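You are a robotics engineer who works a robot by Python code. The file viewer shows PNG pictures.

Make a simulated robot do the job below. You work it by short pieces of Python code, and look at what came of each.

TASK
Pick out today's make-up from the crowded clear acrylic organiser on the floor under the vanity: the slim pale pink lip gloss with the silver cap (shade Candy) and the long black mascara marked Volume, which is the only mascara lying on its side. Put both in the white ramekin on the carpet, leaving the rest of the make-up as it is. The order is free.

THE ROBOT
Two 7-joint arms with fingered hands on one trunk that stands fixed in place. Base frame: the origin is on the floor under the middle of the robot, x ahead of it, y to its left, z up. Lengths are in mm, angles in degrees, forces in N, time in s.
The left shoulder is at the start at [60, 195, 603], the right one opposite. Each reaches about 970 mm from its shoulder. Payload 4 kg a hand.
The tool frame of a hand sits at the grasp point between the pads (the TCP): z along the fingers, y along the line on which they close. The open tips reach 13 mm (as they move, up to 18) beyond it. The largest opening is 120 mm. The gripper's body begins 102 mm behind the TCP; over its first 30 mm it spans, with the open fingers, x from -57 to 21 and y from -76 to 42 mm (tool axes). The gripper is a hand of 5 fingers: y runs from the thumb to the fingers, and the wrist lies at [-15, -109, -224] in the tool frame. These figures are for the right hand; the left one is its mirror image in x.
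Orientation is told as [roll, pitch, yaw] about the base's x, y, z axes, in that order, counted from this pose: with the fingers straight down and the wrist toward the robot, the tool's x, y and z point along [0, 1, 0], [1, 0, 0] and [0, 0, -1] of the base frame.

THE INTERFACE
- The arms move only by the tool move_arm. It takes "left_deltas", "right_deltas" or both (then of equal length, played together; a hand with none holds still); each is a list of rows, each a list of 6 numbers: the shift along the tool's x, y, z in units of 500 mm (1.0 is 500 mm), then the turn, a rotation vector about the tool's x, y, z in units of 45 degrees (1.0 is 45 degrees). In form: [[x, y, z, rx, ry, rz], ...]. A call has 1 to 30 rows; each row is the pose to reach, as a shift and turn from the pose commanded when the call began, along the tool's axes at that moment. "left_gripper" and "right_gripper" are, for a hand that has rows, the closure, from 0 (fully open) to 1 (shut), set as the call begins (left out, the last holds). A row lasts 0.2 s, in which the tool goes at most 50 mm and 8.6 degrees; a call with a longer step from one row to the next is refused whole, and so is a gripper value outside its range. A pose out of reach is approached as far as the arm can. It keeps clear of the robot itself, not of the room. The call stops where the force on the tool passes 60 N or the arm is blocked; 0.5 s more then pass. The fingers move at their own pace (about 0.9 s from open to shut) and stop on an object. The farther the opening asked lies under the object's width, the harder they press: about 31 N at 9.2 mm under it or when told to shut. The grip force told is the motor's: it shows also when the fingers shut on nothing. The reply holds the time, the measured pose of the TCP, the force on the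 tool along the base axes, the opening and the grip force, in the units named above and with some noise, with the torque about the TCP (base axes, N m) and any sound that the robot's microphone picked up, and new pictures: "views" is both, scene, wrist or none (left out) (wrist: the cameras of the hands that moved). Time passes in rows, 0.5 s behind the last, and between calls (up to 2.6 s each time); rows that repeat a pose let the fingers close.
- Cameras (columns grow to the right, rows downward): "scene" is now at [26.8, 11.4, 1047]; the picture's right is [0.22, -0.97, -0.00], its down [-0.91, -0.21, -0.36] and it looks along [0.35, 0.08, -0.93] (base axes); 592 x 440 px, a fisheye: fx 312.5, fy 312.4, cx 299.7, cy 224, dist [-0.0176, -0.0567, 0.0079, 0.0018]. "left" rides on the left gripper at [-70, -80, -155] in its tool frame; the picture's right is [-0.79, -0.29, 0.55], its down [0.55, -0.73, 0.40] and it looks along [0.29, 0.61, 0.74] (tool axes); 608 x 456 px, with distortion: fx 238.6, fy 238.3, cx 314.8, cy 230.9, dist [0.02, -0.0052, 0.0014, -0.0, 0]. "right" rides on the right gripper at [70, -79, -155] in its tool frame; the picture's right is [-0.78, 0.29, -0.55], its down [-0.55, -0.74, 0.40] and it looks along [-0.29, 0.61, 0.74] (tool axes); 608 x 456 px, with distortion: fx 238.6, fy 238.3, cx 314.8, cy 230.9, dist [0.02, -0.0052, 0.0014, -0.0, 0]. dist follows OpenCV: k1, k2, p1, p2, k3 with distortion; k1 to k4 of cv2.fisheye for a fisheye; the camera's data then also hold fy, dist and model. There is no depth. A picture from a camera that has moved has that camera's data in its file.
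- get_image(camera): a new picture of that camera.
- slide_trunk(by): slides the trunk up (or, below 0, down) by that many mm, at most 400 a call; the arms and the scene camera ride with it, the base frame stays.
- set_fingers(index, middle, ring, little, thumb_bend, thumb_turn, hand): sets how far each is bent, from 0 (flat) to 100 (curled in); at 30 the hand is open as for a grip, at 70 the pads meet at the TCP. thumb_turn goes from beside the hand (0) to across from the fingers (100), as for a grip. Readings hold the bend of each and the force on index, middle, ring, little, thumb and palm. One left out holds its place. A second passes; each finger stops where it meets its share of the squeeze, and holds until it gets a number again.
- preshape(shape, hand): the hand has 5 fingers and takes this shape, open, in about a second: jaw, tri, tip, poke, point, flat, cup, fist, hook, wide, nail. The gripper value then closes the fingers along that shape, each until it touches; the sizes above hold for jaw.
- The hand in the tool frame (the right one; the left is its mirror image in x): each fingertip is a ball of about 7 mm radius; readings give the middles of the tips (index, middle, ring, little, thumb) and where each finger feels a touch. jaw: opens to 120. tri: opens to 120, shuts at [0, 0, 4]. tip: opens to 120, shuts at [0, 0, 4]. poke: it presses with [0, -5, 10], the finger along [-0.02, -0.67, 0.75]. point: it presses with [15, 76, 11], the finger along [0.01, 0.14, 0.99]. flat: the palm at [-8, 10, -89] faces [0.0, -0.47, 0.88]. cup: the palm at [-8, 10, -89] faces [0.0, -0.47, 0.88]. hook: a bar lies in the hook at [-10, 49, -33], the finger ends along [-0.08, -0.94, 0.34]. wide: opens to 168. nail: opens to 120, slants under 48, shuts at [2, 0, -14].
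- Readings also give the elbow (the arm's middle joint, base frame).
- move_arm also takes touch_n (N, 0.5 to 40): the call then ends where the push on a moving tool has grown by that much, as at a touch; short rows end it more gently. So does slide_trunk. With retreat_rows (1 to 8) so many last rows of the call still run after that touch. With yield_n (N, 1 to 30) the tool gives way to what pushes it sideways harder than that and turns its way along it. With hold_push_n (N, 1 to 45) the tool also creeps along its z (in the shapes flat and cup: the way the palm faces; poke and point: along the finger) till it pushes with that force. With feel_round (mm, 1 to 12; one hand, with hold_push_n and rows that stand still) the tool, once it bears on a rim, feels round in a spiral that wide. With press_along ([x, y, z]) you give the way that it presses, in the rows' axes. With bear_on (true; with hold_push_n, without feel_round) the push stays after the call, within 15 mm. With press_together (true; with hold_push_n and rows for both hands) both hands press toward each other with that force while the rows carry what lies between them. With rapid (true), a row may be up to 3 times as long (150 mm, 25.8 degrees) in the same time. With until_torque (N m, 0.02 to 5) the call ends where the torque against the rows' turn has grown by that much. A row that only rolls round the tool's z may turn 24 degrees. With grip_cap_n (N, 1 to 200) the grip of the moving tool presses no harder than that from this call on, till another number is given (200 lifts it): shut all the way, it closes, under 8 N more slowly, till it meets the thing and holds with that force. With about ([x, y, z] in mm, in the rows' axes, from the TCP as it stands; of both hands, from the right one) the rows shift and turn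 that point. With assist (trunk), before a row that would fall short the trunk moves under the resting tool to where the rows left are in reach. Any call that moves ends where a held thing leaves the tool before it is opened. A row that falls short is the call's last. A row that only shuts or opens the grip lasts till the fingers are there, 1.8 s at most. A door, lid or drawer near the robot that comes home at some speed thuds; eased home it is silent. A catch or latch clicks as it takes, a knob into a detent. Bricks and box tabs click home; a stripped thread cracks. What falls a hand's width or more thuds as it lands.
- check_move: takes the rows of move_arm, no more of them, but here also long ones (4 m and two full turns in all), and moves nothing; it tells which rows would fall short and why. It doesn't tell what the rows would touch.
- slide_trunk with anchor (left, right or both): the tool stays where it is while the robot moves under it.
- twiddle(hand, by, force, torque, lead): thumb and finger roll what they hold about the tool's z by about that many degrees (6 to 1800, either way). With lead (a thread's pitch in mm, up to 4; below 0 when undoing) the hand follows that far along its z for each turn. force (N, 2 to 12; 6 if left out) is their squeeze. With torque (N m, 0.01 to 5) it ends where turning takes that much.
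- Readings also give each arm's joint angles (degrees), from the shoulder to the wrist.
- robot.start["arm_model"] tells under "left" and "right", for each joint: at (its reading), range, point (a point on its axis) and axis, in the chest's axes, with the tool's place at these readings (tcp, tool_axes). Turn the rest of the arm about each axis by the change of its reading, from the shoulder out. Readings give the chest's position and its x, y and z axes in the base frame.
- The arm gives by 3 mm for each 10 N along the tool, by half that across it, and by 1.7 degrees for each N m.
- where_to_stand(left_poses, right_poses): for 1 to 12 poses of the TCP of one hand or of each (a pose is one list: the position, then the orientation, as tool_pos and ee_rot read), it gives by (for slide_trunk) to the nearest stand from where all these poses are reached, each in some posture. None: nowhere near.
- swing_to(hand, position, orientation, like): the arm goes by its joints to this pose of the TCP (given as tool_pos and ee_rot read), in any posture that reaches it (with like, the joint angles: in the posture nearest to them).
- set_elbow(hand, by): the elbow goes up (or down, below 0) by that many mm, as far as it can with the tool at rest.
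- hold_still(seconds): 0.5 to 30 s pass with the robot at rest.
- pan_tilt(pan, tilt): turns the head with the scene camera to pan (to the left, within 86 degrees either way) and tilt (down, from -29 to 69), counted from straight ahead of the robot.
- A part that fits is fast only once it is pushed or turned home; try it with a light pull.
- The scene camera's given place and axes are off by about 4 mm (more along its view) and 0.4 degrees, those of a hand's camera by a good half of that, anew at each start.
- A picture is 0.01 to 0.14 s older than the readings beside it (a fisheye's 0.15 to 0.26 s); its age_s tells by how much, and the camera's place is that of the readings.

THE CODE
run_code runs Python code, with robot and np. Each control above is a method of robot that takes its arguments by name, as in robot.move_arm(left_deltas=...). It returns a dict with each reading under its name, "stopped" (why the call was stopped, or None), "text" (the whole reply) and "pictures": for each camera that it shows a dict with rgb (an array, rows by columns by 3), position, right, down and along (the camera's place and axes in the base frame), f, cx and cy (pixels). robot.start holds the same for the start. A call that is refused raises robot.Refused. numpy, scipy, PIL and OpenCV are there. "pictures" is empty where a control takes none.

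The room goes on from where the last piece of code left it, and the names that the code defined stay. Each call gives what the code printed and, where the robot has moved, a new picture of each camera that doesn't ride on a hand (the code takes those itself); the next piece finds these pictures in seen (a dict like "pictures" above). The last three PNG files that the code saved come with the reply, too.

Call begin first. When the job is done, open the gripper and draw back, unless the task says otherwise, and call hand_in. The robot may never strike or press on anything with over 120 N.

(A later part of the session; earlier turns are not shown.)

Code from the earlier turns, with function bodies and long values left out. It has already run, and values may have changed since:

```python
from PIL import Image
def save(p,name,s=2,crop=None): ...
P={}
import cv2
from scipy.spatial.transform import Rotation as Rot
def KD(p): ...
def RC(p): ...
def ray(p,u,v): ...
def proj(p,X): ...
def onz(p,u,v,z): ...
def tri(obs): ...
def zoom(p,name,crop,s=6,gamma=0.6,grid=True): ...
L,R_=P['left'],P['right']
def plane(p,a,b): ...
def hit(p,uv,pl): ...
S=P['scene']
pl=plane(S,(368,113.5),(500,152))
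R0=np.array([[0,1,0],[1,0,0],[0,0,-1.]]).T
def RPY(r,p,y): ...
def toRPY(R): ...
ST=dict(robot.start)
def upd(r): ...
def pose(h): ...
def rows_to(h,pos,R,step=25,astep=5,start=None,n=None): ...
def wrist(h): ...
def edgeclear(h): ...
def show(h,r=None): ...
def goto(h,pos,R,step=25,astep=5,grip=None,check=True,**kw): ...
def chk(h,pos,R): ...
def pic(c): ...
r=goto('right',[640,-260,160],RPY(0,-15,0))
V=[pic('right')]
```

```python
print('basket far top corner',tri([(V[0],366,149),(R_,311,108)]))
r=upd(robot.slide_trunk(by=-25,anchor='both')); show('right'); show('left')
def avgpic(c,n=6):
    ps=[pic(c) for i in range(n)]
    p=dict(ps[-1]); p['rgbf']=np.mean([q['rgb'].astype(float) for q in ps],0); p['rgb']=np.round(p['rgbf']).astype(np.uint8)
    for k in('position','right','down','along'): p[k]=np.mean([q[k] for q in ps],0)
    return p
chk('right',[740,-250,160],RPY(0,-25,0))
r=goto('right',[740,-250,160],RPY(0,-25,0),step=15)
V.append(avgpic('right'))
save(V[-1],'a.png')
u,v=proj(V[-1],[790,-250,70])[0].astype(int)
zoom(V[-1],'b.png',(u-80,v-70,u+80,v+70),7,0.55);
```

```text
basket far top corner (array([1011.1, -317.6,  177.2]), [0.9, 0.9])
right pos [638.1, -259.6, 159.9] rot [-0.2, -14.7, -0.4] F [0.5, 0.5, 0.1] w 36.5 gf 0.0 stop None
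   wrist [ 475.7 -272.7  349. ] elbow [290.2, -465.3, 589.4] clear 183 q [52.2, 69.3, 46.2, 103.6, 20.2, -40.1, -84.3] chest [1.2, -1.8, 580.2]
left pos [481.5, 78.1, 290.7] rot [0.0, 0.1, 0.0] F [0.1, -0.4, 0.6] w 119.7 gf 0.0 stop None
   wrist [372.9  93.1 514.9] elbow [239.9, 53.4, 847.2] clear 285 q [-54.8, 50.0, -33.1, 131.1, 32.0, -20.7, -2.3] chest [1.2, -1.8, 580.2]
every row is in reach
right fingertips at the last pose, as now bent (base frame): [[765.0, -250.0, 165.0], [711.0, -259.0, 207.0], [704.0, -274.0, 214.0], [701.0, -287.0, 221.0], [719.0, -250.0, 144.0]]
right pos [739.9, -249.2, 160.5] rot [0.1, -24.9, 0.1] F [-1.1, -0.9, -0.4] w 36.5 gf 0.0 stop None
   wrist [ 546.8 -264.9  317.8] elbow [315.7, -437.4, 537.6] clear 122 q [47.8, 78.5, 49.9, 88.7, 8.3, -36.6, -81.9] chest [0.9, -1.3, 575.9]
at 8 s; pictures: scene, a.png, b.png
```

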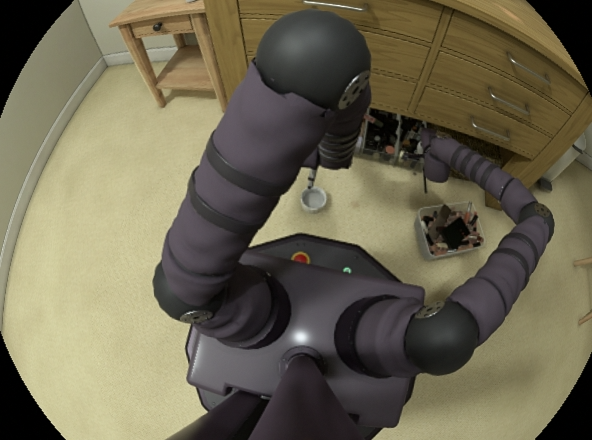

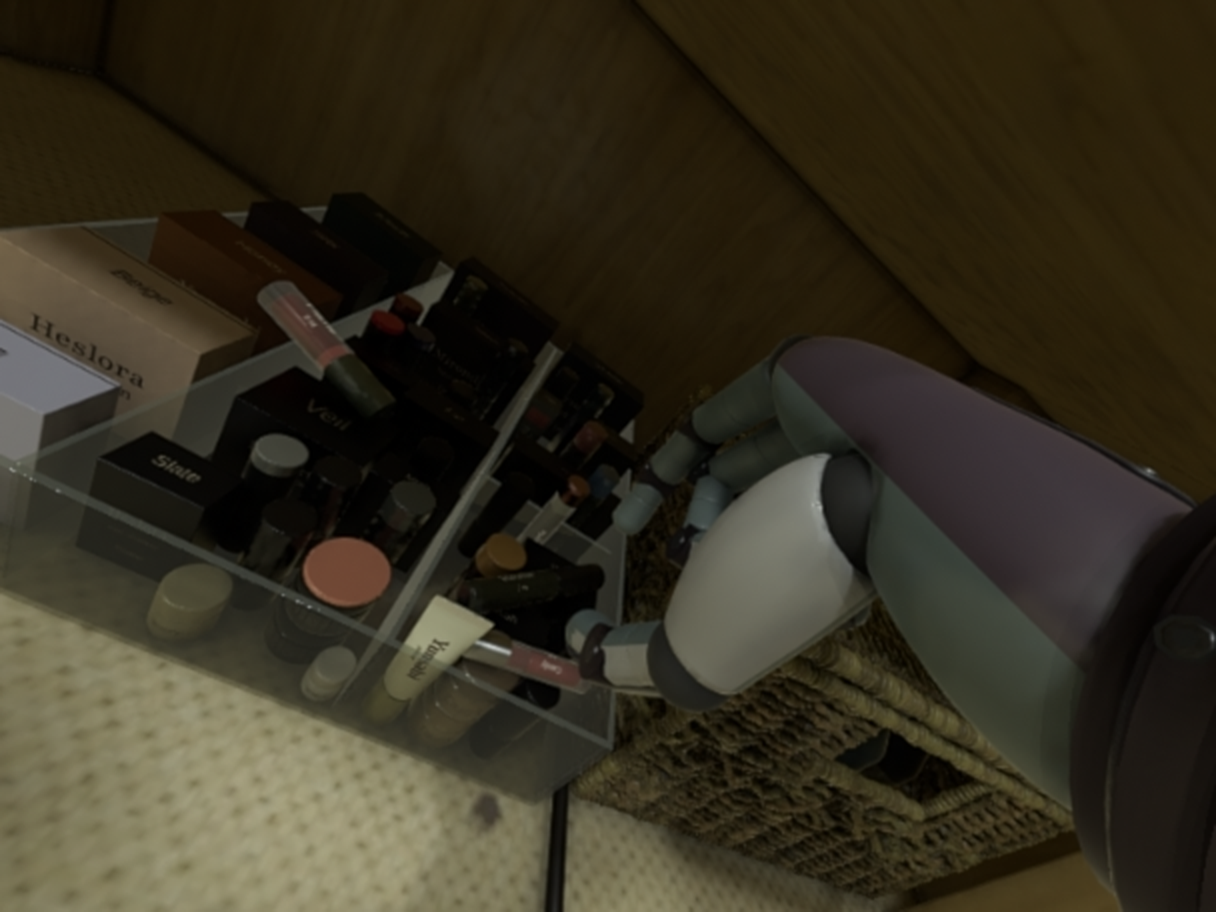

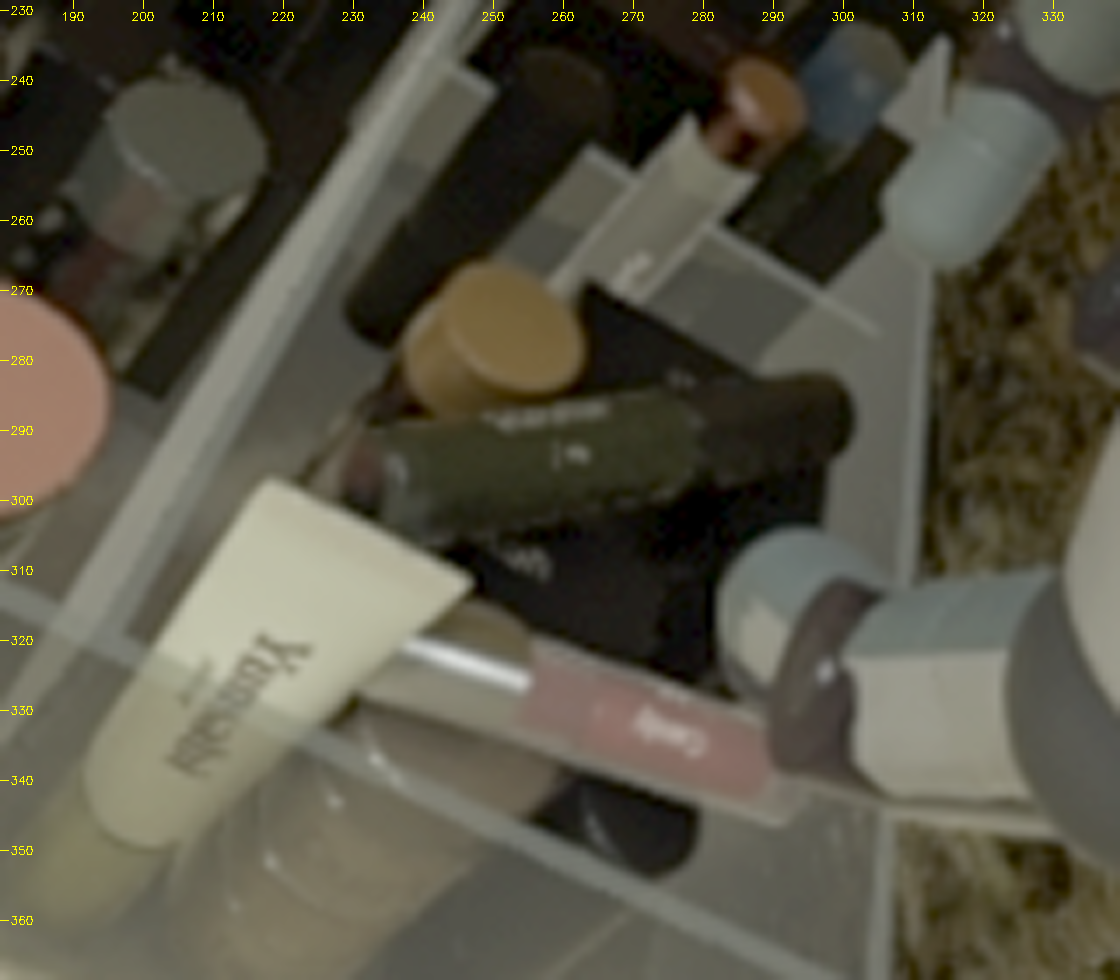

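```python
chk('right',[810,-270,150],RPY(0,-30,0))
r=goto('right',[810,-270,150],RPY(0,-30,0),step=12)
V.append(avgpic('right'))
def zt(p,name,X=(790,-250,70),w=80,h=70,s=7,g=0.55):
    u,v=proj(p,X)[0].astype(int)
    x0=int(np.clip(u-w,0,608-2*w));y0=int(np.clip(v-h,0,456-2*h))
    return zoom(p,name,(x0,y0,x0+2*w,y0+2*h),s,g)
zt(V[-1],'a.png')
r=goto('right',[800,-200,150],RPY(0,-30,0),step=12)
V.append(avgpic('right'))
zt(V[-1],'b.png');
```

```text
every row is in reach
right fingertips at the last pose, as now bent (base frame): [[835.0, -270.0, 157.0], [777.0, -279.0, 194.0], [770.0, -294.0, 200.0], [766.0, -307.0, 207.0], [790.0, -270.0, 132.0]]
right pos [809.6, -270.1, 149.1] rot [-0.1, -30.2, 0.4] F [0.3, -0.6, 0.0] w 36.5 gf 0.1 stop None
   wrist [ 602.8 -286.2  287.9] elbow [335.2, -403.9, 499.5] clear 97 q [43.5, 85.5, 51.2, 71.7, -1.3, -28.5, -77.6] chest [1.0, -1.3, 575.9]
right pos [802.4, -199.4, 150.3] rot [-0.2, -30.1, -0.3] F [0.6, 0.0, -0.6] w 36.5 gf 0.0 stop None
   wrist [ 595.7 -212.5  289.5] elbow [350.0, -383.3, 496.6] clear 100 q [40.0, 88.3, 52.5, 75.4, 0.9, -37.1, -80.3] chest [1.7, -0.0, 577.0]
at 12 s; pictures: scene, a.png, b.png
```

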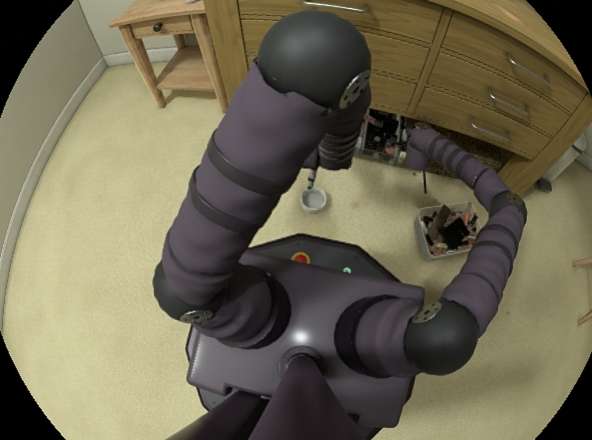

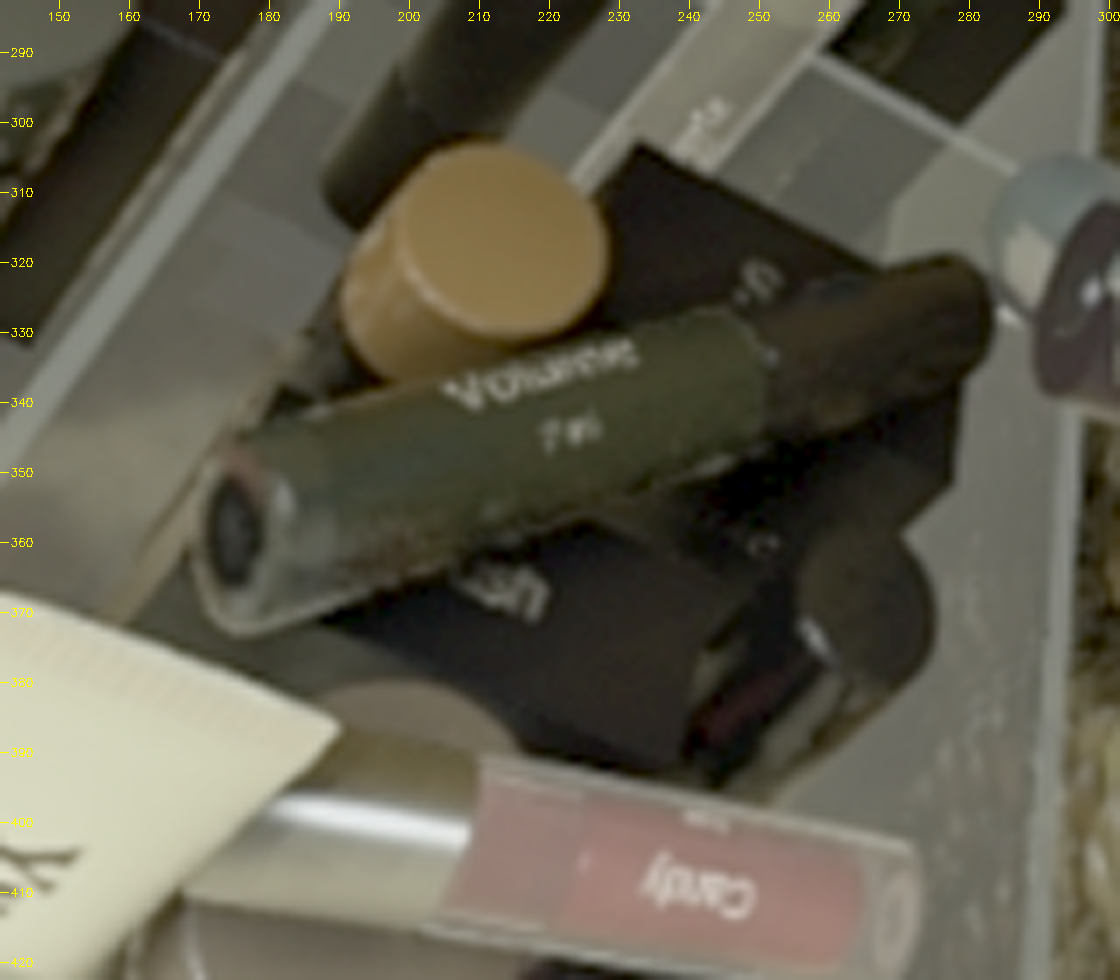

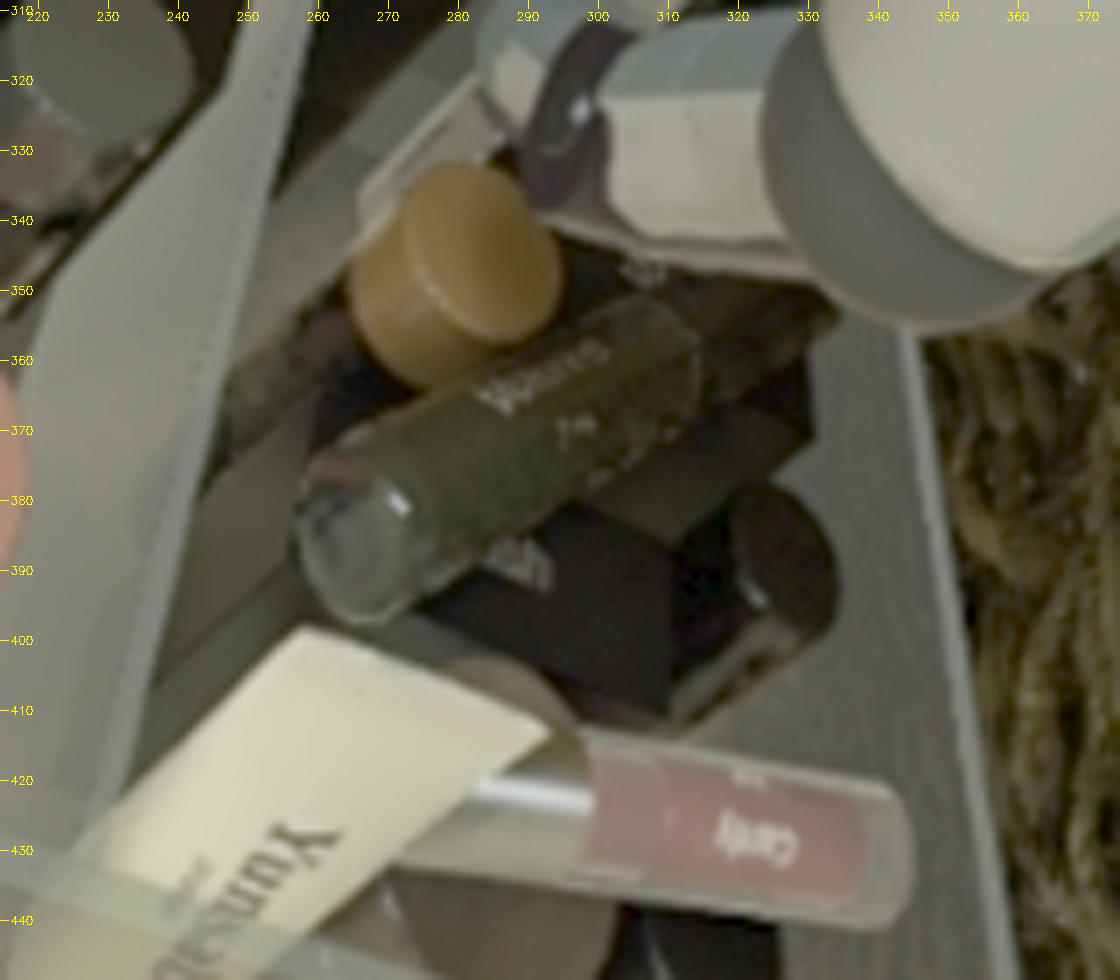

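```python
V1,V2,V3=V[1:4]
F={
'candy':[(V1,275.3,333),(V2,241.3,409.3),(V3,322.5,429)],
'7ml':[(V1,261.5,293.6),(V2,223,344.3),(V3,297,369.5)],
'tubeR':[(V1,247,311.5),(V2,190.3,386.5),(V3,293.3,413.3)],
'tubeL':[(V1,218,296.7),(V3,257.5,398)],
'gold':[(V1,253,275.5),(V2,213.5,316.7),(V3,283.5,344.6)],
'boxc':[(V1,263.5,268.8),(V2,232.5,303)],
'gjunc':[(V1,254.5,326),(V2,207.5,403.3),(V3,298.5,423.3)],
'gend':[(V2,269.5,413),(V3,340.5,431)],
'mend':[(V1,231.5,297),(V2,175,359),(V3,265,387)],
'mjunc':[(V1,279,292),(V2,248,337),(V3,311,361)],
'mtip':[(V1,297,288),(V2,278,327)],
'nailcap':[(V2,265.5,368.5),(V3,326.5,388.5)],
'ashbox corner':[(V2,247,366),(V3,310.5,386)],
'ash':[(V1,255,308.5),(V2,214.5,366.5),(V3,289.5,389)],
'box2 corner':[(V2,277.5,351.5),(V3,331,371)],
}
for k,o in F.items(): print(k,*tri(o))
zoom(V2,'a.png',(60,220,400,456),3.5 and 3,0.55);
zoom(V3,'b.png',(100,220,440,456),3,0.55);
```

```text
candy [ 756.8 -274.    75.1] [0.4, 0.4, 0.8]
7ml [ 793.8 -247.1   75.2] [0.6, 0.7, 1.0]
tubeR [ 748.  -233.    93.5] [0.3, 0.5, 0.7]
tubeL [ 749.8 -205.2   91.6] [0.6, 0.6]
gold [ 813.2 -231.3   73.9] [0.5, 0.2, 0.6]
boxc [ 856.8 -246.6   53.4] [0.4, 0.4]
gjunc [ 754.2 -251.2   74. ] [0.6, 0.8, 1.4]
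gend [ 763.9 -298.2   70.5] [0.4, 0.4]
mend [ 771.5 -219.9   72.8] [0.7, 0.8, 0.1]
mjunc [ 814.7 -268.3   69.6] [1.6, 1.5, 0.5]
mtip [ 850.8 -300.4   59.5] [0.1, 0.1]
nailcap [ 800.4 -293.1   62.1] [0.5, 0.5]
ashbox corner [ 801.2 -278.9   54.6] [0.7, 0.7]
ash [ 786.7 -251.3   58.6] [0.6, 0.4, 1.0]
box2 corner [ 824.6 -304.8   58.5] [0.6, 0.6]
at 12 s; pictures: a.png, b.png
```

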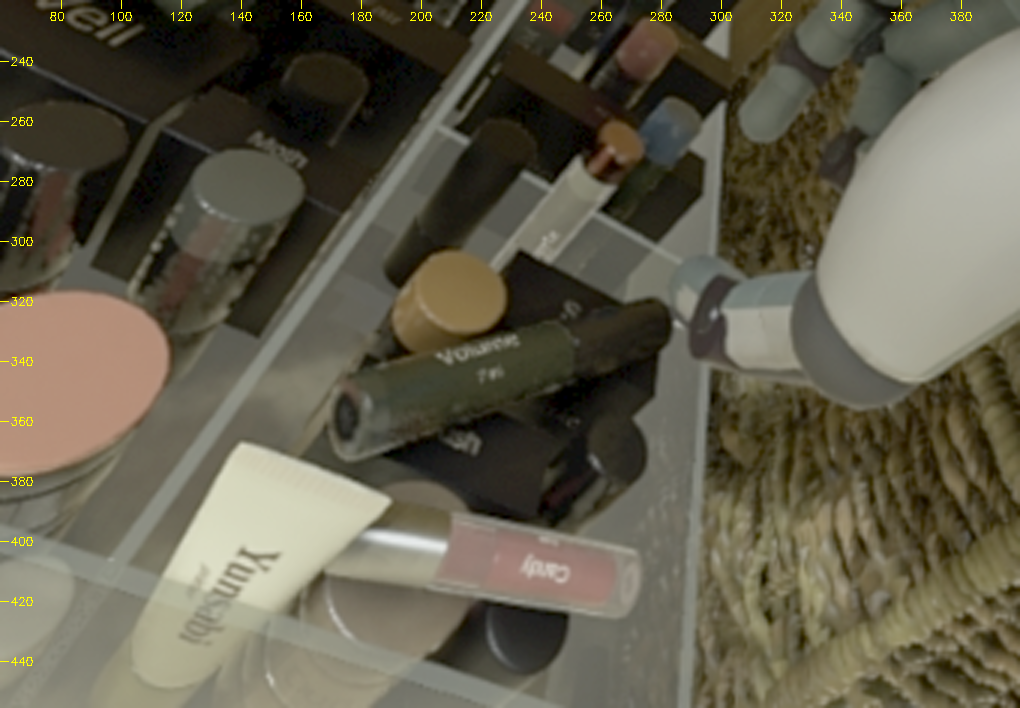

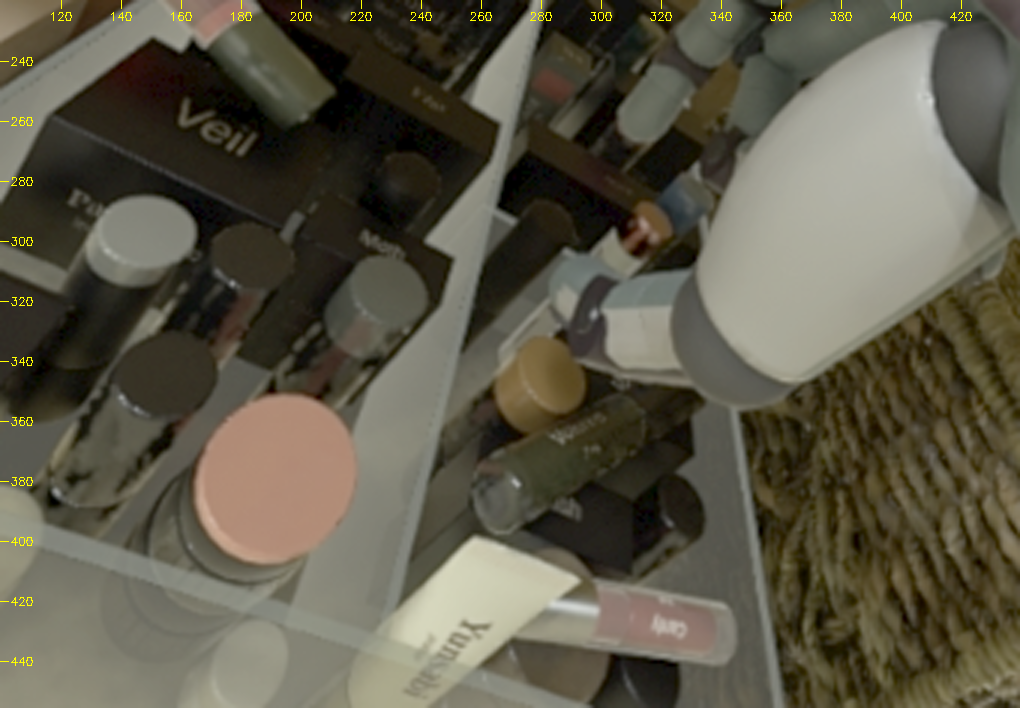

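```python
def ortho(p,z,xr=(720,880),yr=(-330,-190),s=5,g=0.55,grid=True):
    xs=np.arange(xr[1],xr[0],-1/s); ys=np.arange(yr[1],yr[0],-1/s)
    X,Y=np.meshgrid(xs,ys,indexing='ij')
    uv=proj(p,np.c_[X.ravel(),Y.ravel(),np.full(X.size,z)]).reshape(X.shape+(2,)).astype(np.float32)
    src=p.get('rgbf',p['rgb']).astype(np.float32)
    a=cv2.remap(src,uv[...,0],uv[...,1],cv2.INTER_CUBIC)
    a=(np.clip(a/255,0,1)**g*255).astype(np.uint8)
    if grid:
        b=a.copy()
        for x in range(xr[0]+10,xr[1],10):
            r_=int((xr[1]-x)*s); cv2.line(b,(0,r_),(a.shape[1],r_),(0,255,255),1); cv2.putText(a,str(x),(0,r_-2),0,0.38,(255,255,0),1)
        for y in range(yr[0]+10,yr[1],10):
            c=int((yr[1]-y)*s); cv2.line(b,(c,0),(c,a.shape[0]),(0,255,255),1); cv2.putText(a,str(-y),(c-10,12),0,0.38,(255,255,0),1)
        a=cv2.addWeighted(a,0.85,b,0.15,0)
    return a
Image.fromarray(np.hstack([ortho(V2,69),ortho(V3,69)])).save('a.png')
Image.fromarray(np.hstack([ortho(V1,69),ortho(P['right'],69)])).save('b.png')
Image.fromarray(np.hstack([ortho(V2,60),ortho(P['left'],69)])).save('c.png')
```

```text
at 12 s; pictures: a.png, b.png, c.png
```

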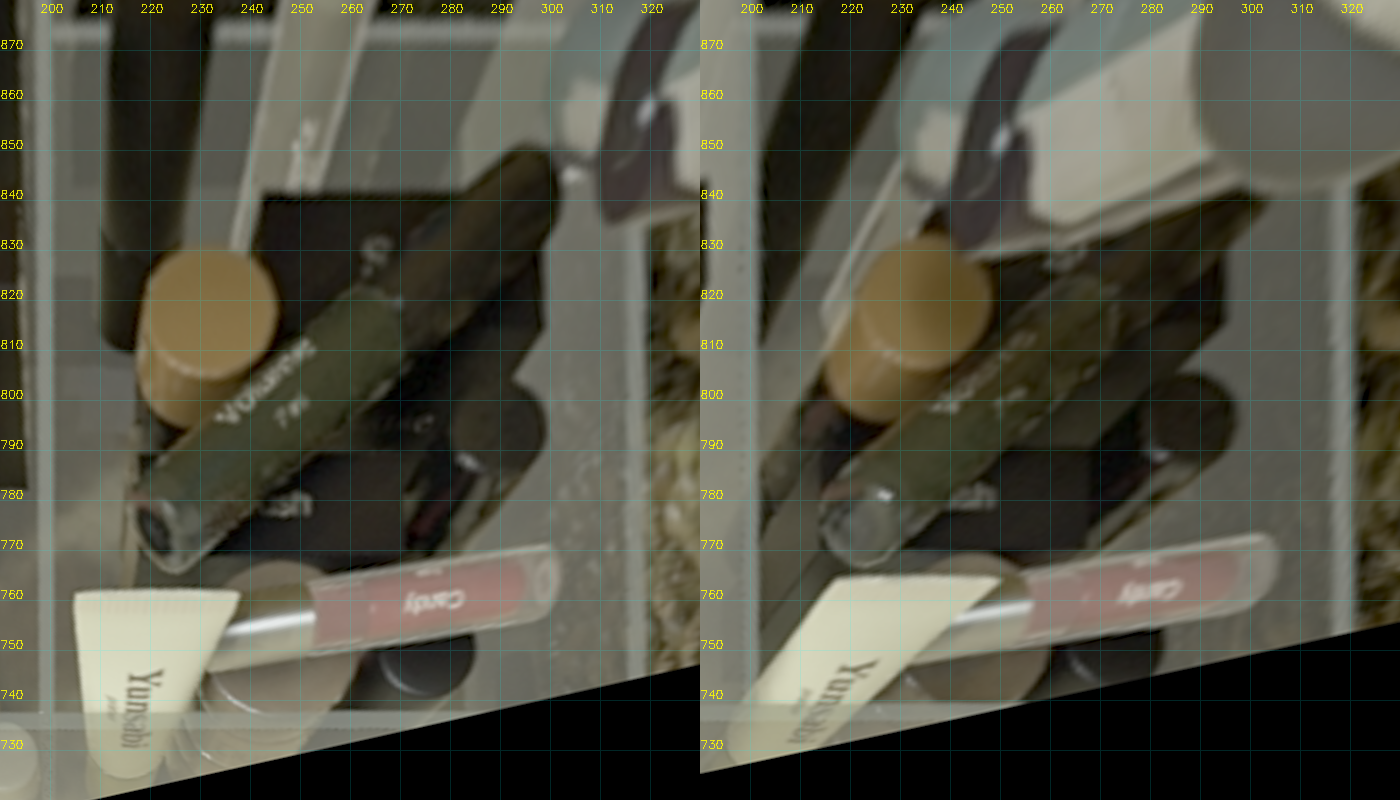

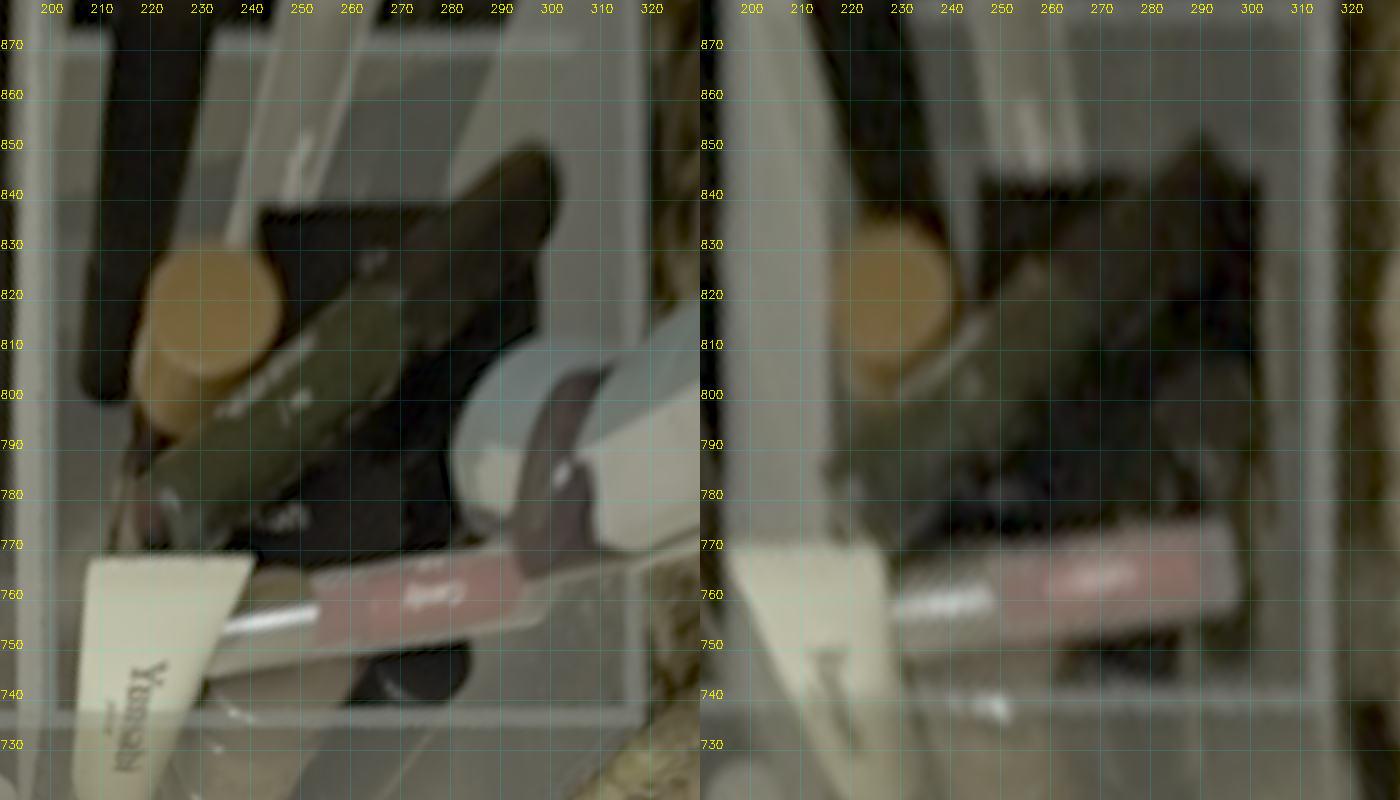

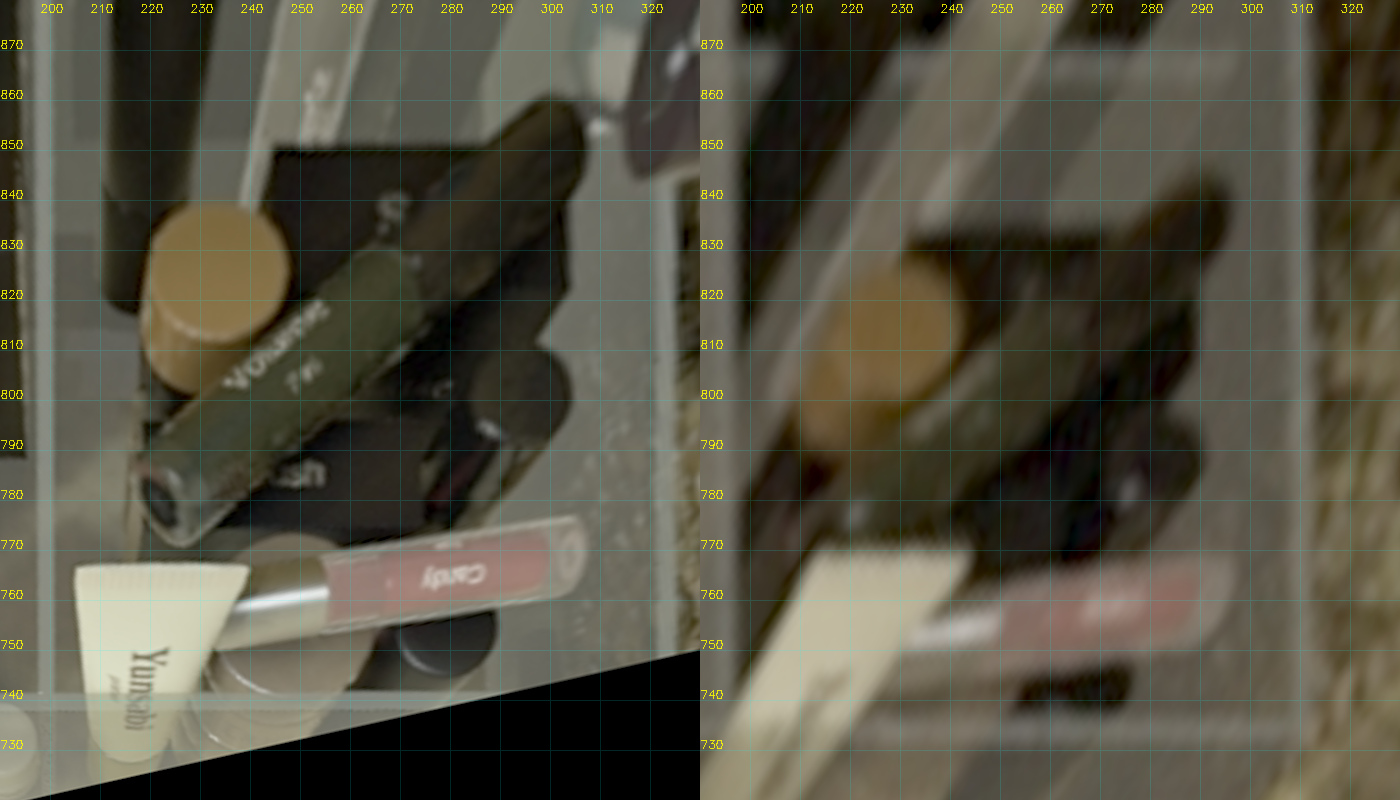

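```python
LV=[avgpic('left',3)]
chk('left',[520,220,200],RPY(0,0,-40))
r=goto('left',[520,220,200],RPY(0,0,-40),step=15,grip=0.8)
LV.append(avgpic('left',3))
save(LV[-1],'a.png')
zt(LV[0],'b.png',(495,78,30),50,50,8,0.9); zt(LV[1],'c.png',(495,78,30),60,60,8,0.9);
```

```text
every row is in reach
left fingertips at the last pose, as now bent (base frame): [[568.0, 173.0, 197.0], [579.0, 186.0, 197.0], [590.0, 199.0, 202.0], [601.0, 210.0, 220.0], [469.0, 264.0, 200.0]]
left pos [521.7, 220.8, 201.3] rot [0.1, 0.3, -39.7] F [-0.5, 0.5, -0.2] w 25.0 gf 0.1 stop None
   wrist [448.1 300.9 425.9] elbow [336.4, 290.8, 776.0] clear 210 q [3.0, 45.6, -13.8, 126.9, -47.4, -26.8, -6.4] chest [1.9, 0.4, 577.0]
at 15 s; pictures: scene, a.png, b.png, c.png
```

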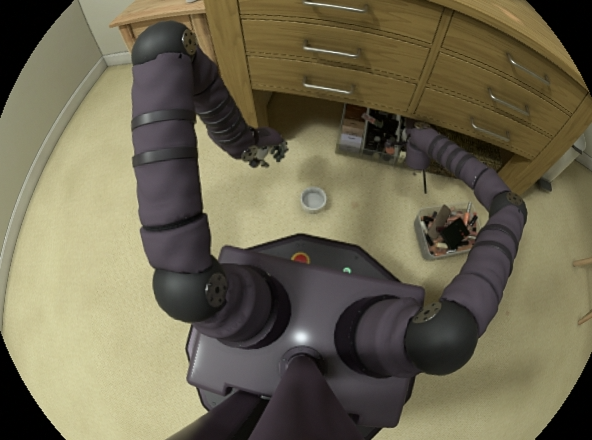

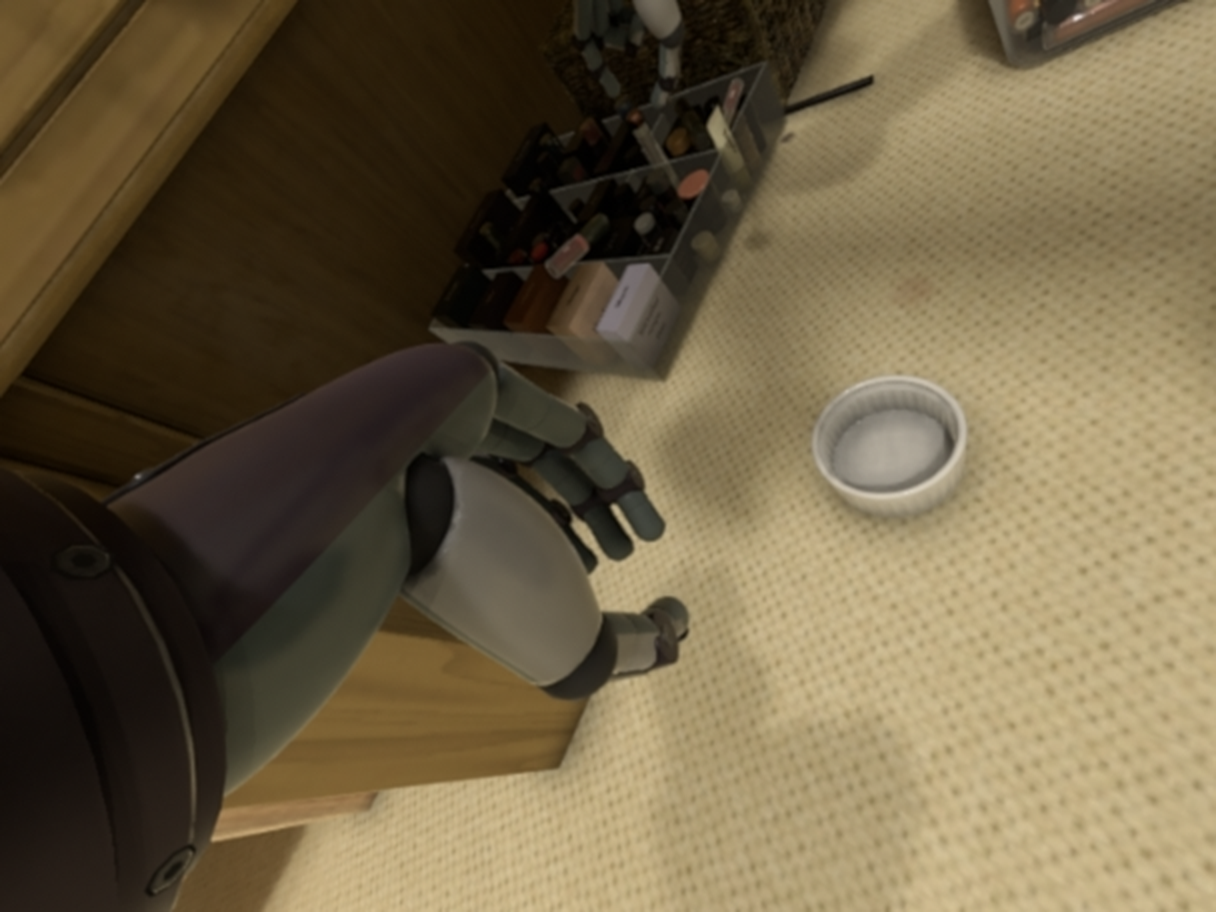

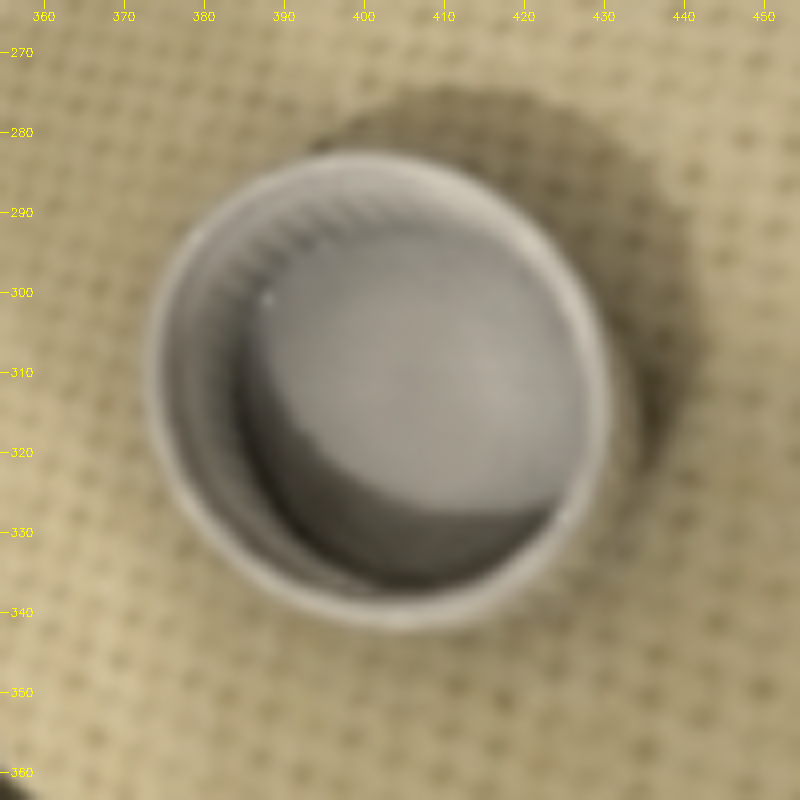

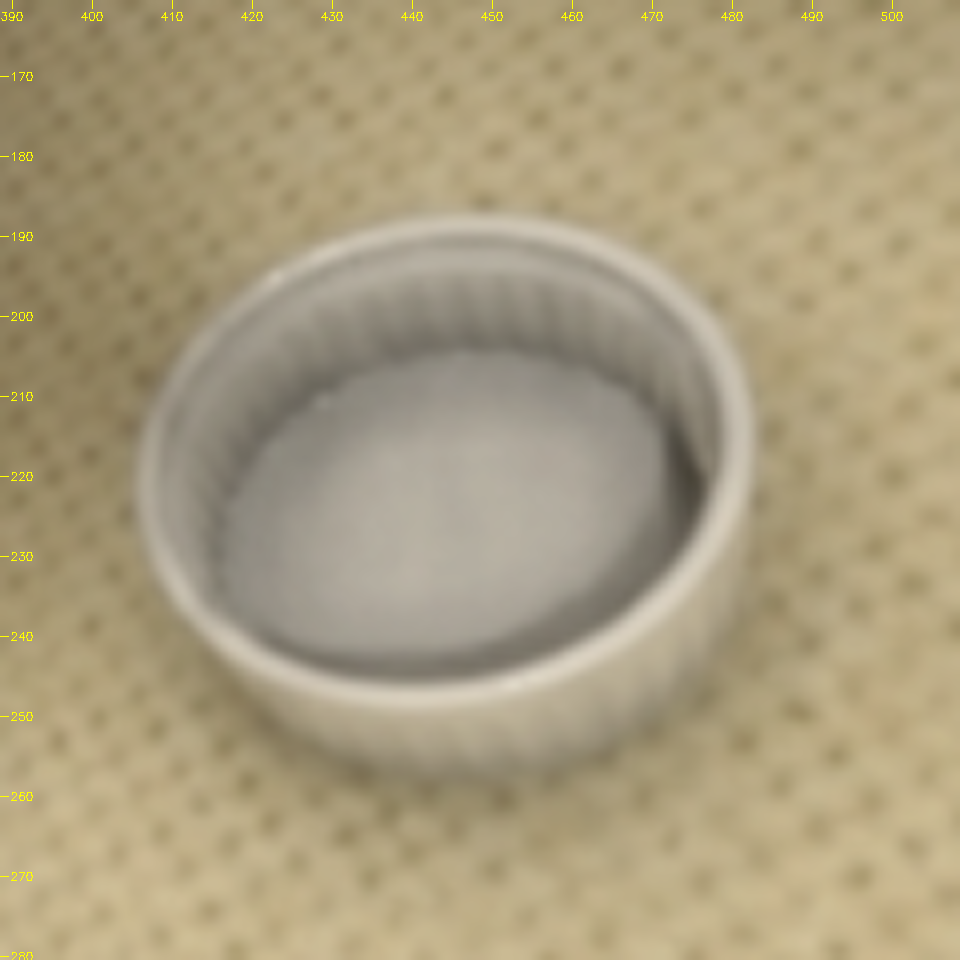

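```python
from scipy.optimize import least_squares
def zp(px,x0,y0,s): return [(x0+x/s-.5,y0+y/s-.5) for x,y in px]
def crop0(p,X,w,h):
    u,v=proj(p,X)[0].astype(int); return int(np.clip(u-w,0,608-2*w)),int(np.clip(v-h,0,456-2*h))
c0=crop0(LV[0],(495,78,30),50,50); c1=crop0(LV[1],(495,78,30),60,60)
rim=[(LV[0],zp([(153,370),(198,236),(360,160),(530,235),(600,400),(562,515),(400,615),(230,550)],*c0,8)),
     (LV[1],zp([(150,480),(275,277),(470,225),(650,280),(738,430),(680,585),(510,685),(300,675),(190,600)],*c1,8))]
def fitc(obs,x0):
    def f(x): return [np.linalg.norm(onz(p,u,v,x[2])[:2]-x[:2])-x[3] for p,pts in obs for u,v in pts]
    s=least_squares(f,x0); return s.x,np.abs(s.fun).max()
print('rim',fitc(rim,[495,78,45,45]))
fl=[(LV[0],zp([(235,380),(267,298),(330,240),(420,225),(280,520),(400,585)],*c0,8)),(LV[1],zp([(218,550),(325,400),(480,348),(620,375),(700,480)],*c1,8))]
print('floor',fitc(fl,[495,78,5,38]))
Rg=RPY(-20,-3,8.7); Rm=RPY(-35,0,43.5)
chk('right',[758,-266,130],Rg); chk('right',[758,-266,70],Rg); chk('right',[817,-268,70],Rm)
```

```text
rim (array([501.6,  80.4,  45.9,  42.3]), np.float64(1.5567675659230744))
floor (array([500.8,  80.5,  13.5,  36.4]), np.float64(3.3037748489319085))
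every row is in reach
right fingertips at the last pose, as now bent (base frame): [[783.0, -265.0, 125.0], [746.0, -258.0, 183.0], [744.0, -269.0, 197.0], [745.0, -279.0, 209.0], [732.0, -272.0, 123.0]]
every row is in reach
right fingertips at the last pose, as now bent (base frame): [[782.0, -265.0, 65.0], [746.0, -258.0, 123.0], [744.0, -269.0, 137.0], [745.0, -279.0, 149.0], [732.0, -272.0, 63.0]]
every row is in reach
right fingertips at the last pose, as now bent (base frame): [[836.0, -253.0, 64.0], [794.0, -256.0, 119.0], [797.0, -263.0, 135.0], [801.0, -267.0, 149.0], [799.0, -288.0, 65.0]]
at 15 s; pictures: scene
```

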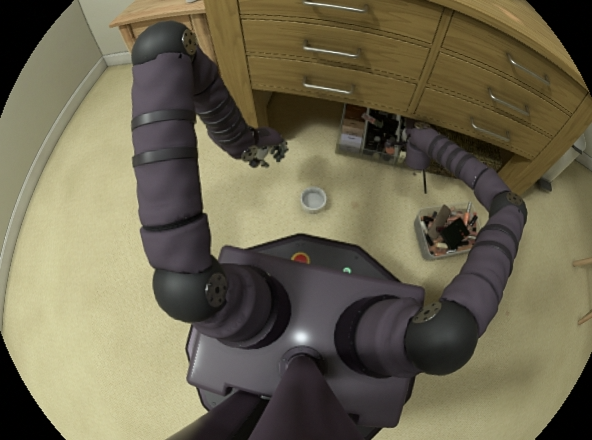

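```python
AM=robot.start['arm_model']
def FK(h,q,chest=None):
    m=AM[h]; T=np.eye(4); pts=[];axs=[]
    C=np.array(ST['chest position'] if chest is None else chest,float); CA=np.array(ST['chest axes'],float).T
    for i in range(7):
        a=np.array(m['axis'][i]);a=a/np.linalg.norm(a);p=np.array(m['point'][i])
        pts.append(T[:3,:3]@p+T[:3,3]);axs.append(T[:3,:3]@a)
        Rr=Rot.from_rotvec(a*np.radians(q[i]-m['at'][i])).as_matrix()
        Ti=np.eye(4);Ti[:3,:3]=Rr;Ti[:3,3]=p-Rr@p;T=T@Ti
    tcp=T[:3,:3]@np.array(m['tcp'])+T[:3,3];Rt=T[:3,:3]@np.array(m['tool_axes']).T
    pts=[C+CA@p for p in pts];axs=[CA@a for a in axs]
    # forearm end = point on axis5 nearest to joint-6 point
    fe=pts[4]+axs[4]*((pts[5]-pts[4])@axs[4])
    return dict(tcp=C+CA@tcp,R=CA@Rt,pts=pts,axs=axs,fe=fe)
def dvan(q): return np.hypot(max(658-q[0],0),max(368-q[2],0))
def dbas(q): return np.linalg.norm([max(730-q[0],0),max(q[1]+318,0),max(q[2]-177,0)])
def clear(k):
    segs={'fore':(k['pts'][4],k['fe']),'wr':(k['fe'],k['pts'][5]),'w2':(k['pts'][5],k['pts'][6]),'hand':(k['pts'][6],k['tcp']+k['R']@[-15,0,-100])}
    return {n:(round(min(dvan(a+(b-a)*t) for t in np.linspace(0,1,20))),round(min(dbas(a+(b-a)*t) for t in np.linspace(0,1,20)))) for n,(a,b) in segs.items()}
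def IK(h,pos,R,q0,w=0.3):
    q0=np.array(q0,float); rg=np.array(AM[h]['range'])
    def f(q):
        k=FK(h,q); return np.r_[k['tcp']-pos,Rot.from_matrix(k['R']@R.T).as_rotvec(degrees=True)*5,w*0.05*(q-q0)]
    s=least_squares(f,np.clip(q0,rg[:,0]+.1,rg[:,1]-.1),bounds=(rg[:,0],rg[:,1])); return s.x,np.linalg.norm(s.fun[:6])
def show(h,r=None):
    k=FK(h,ST[h+'_joint angles'])
    print(h,'pos',ST[h+'_tool_pos'],'rot',ST[h+'_ee_rot'],'F',ST[h+'_force'],'w',ST[h+'_grip_width'],'gf',ST[h+'_grasp_force'],'ff',ST[h+'_finger forces'],'stop',ST.get('stopped'))
    print('   fe',k['fe'],'wr',k['pts'][5],'elbow',ST[h+'_elbow'],clear(k),'q',ST[h+'_joint angles'])
show('right'); q=ST['right_joint angles']; k=FK('right',q); print(k['tcp'],toRPY(k['R']))
for nm,pos,R in [('g',[758,-266,75],Rg),('g up',[758,-266,110],Rg),('g30',[758,-266,75],RPY(-30,-3,8.7)),('g30up',[758,-266,110],RPY(-30,-3,8.7)),('g30p10',[758,-266,110],RPY(-30,-10,8.7)),('m',[817,-268,72],Rm),('m up',[817,-268,110],Rm),('m45',[817,-268,72],RPY(-45,0,43.5)),('m45up',[817,-268,110],RPY(-45,0,43.5))]:
    qq,e=IK('right',np.array(pos,float),R,q); k=FK('right',qq); print(nm,qq,round(e,1),k['fe'],k['pts'][5],k['pts'][3],clear(k))
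s=seen['scene']; a=cv2.resize(s['rgb'],None,fx=3,fy=3,interpolation=cv2.INTER_CUBIC); k=FK('right',q)
for X in k['pts'][3:]+[k['fe']]:
    u,v=proj(s,X)[0]; cv2.circle(a,(int(u*3+1),int(v*3+1)),3,(255,0,0),-1)
    o,d=s['position'],X-s['position'];d/=np.linalg.norm(d);e1=np.cross(d,[0,0,1]);e1/=np.linalg.norm(e1);e2=np.cross(d,e1)
    c=proj(s,[X+45*(np.cos(t)*e1+np.sin(t)*e2) for t in np.linspace(0,6.28,30)])*3+1
    cv2.polylines(a,[c.astype(np.int32)],True,(0,255,0),1)
Image.fromarray(a[250:800,1100:1750]).resize((1300,1100)).save('a.png')
```

```text
right pos [802.1, -199.5, 151.6] rot [-0.2, -30.1, -0.2] F [-0.1, 0.0, 0.5] w 36.5 gf 0.1 ff [0.1, 0.0, 0.1, 0.0, 0.0, 0.0] stop None
   fe [ 620.3 -201.9  349. ] wr [ 595.4 -212.8  290.2] elbow [350.0, -383.3, 496.6] {'fore': (42, 235), 'wr': (42, 205), 'w2': (96, 153), 'hand': (105, 121)} q [40.0, 88.3, 52.5, 75.5, 0.9, -37.1, -80.2]
[ 801.7 -199.2  151.3] [ -0.1 -30.2  -0.3]
g [  34.    90.4   46.8   55.5   46.3  -35.3 -135.9] 0.0 [ 668.9 -251.3  327.6] [ 630.2 -222.4  284.3] [ 368.  -347.5  491.1] {'fore': (30, 176), 'wr': (40, 172), 'w2': (88, 114), 'hand': (134, 71)}
g up [  34.9   86.1   47.8   60.7   48.3  -38.  -136.3] 0.0 [ 668.7 -251.8  362.5] [ 630.2 -222.4  319.3] [ 366.5 -361.4  514.6] {'fore': (0, 206), 'wr': (6, 198), 'w2': (56, 135), 'hand': (99, 78)}
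g30 [  30.4   92.2   45.7   56.5   35.4  -44.7 -130. ] 0.0 [ 665.4 -201.6  319. ] [ 625.5 -186.2  270.2] [ 377.3 -324.8  487.2] {'fore': (37, 195), 'wr': (49, 191), 'w2': (103, 133), 'hand': (144, 88)}
g30up [  30.9   87.5   45.9   61.8   38.1  -47.1 -130.6] 0.0 [ 665.2 -202.1  354. ] [ 625.5 -186.2  305.2] [ 377.6 -338.5  512.7] {'fore': (9, 221), 'wr': (14, 212), 'w2': (71, 149), 'hand': (109, 92)}
g30p10 [  31.1   85.8   41.8   68.    27.4  -47.9 -114.7] 0.0 [ 641.9 -189.6  341. ] [ 602.8 -189.7  289.3] [ 376.3 -344.3  520. ] {'fore': (31, 226), 'wr': (31, 213), 'w2': (96, 149), 'hand': (119, 90)}
m [  9.6  89.8  -0.5  46.7   7.1  -6.6 -81.4] 0.0 [ 674.9 -201.5  289.9] [ 658.3 -258.6  263.8] [ 408.3 -236.4  522.8] {'fore': (41, 171), 'wr': (78, 127), 'w2': (104, 79), 'hand': (150, 75)}
m up [  7.8  83.3  -1.7  54.1   9.8  -7.4 -82.1] 0.0 [ 675.3 -201.9  328.4] [ 658.3 -258.6  301.8] [ 411.7 -240.9  563.9] {'fore': (14, 198), 'wr': (40, 156), 'w2': (66, 104), 'hand': (112, 86)}
m45 [  15.6   90.1   13.1   49.7   14.9  -18.5 -109.5] 0.0 [ 664.7 -194.3  282.1] [ 636.6 -235.7  240.7] [ 402.4 -261.9  512.5] {'fore': (55, 175), 'wr': (86, 140), 'w2': (129, 93), 'hand': (167, 87)}
m45up [  14.3   83.6   11.7   57.    18.1  -19.7 -109.9] 0.0 [ 664.9 -194.7  320.3] [ 636.6 -235.7  278.7] [ 405.9 -270.   552.1] {'fore': (28, 200), 'wr': (48, 161), 'w2': (92, 109), 'hand': (129, 94)}
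at 15 s; pictures: a.png
```

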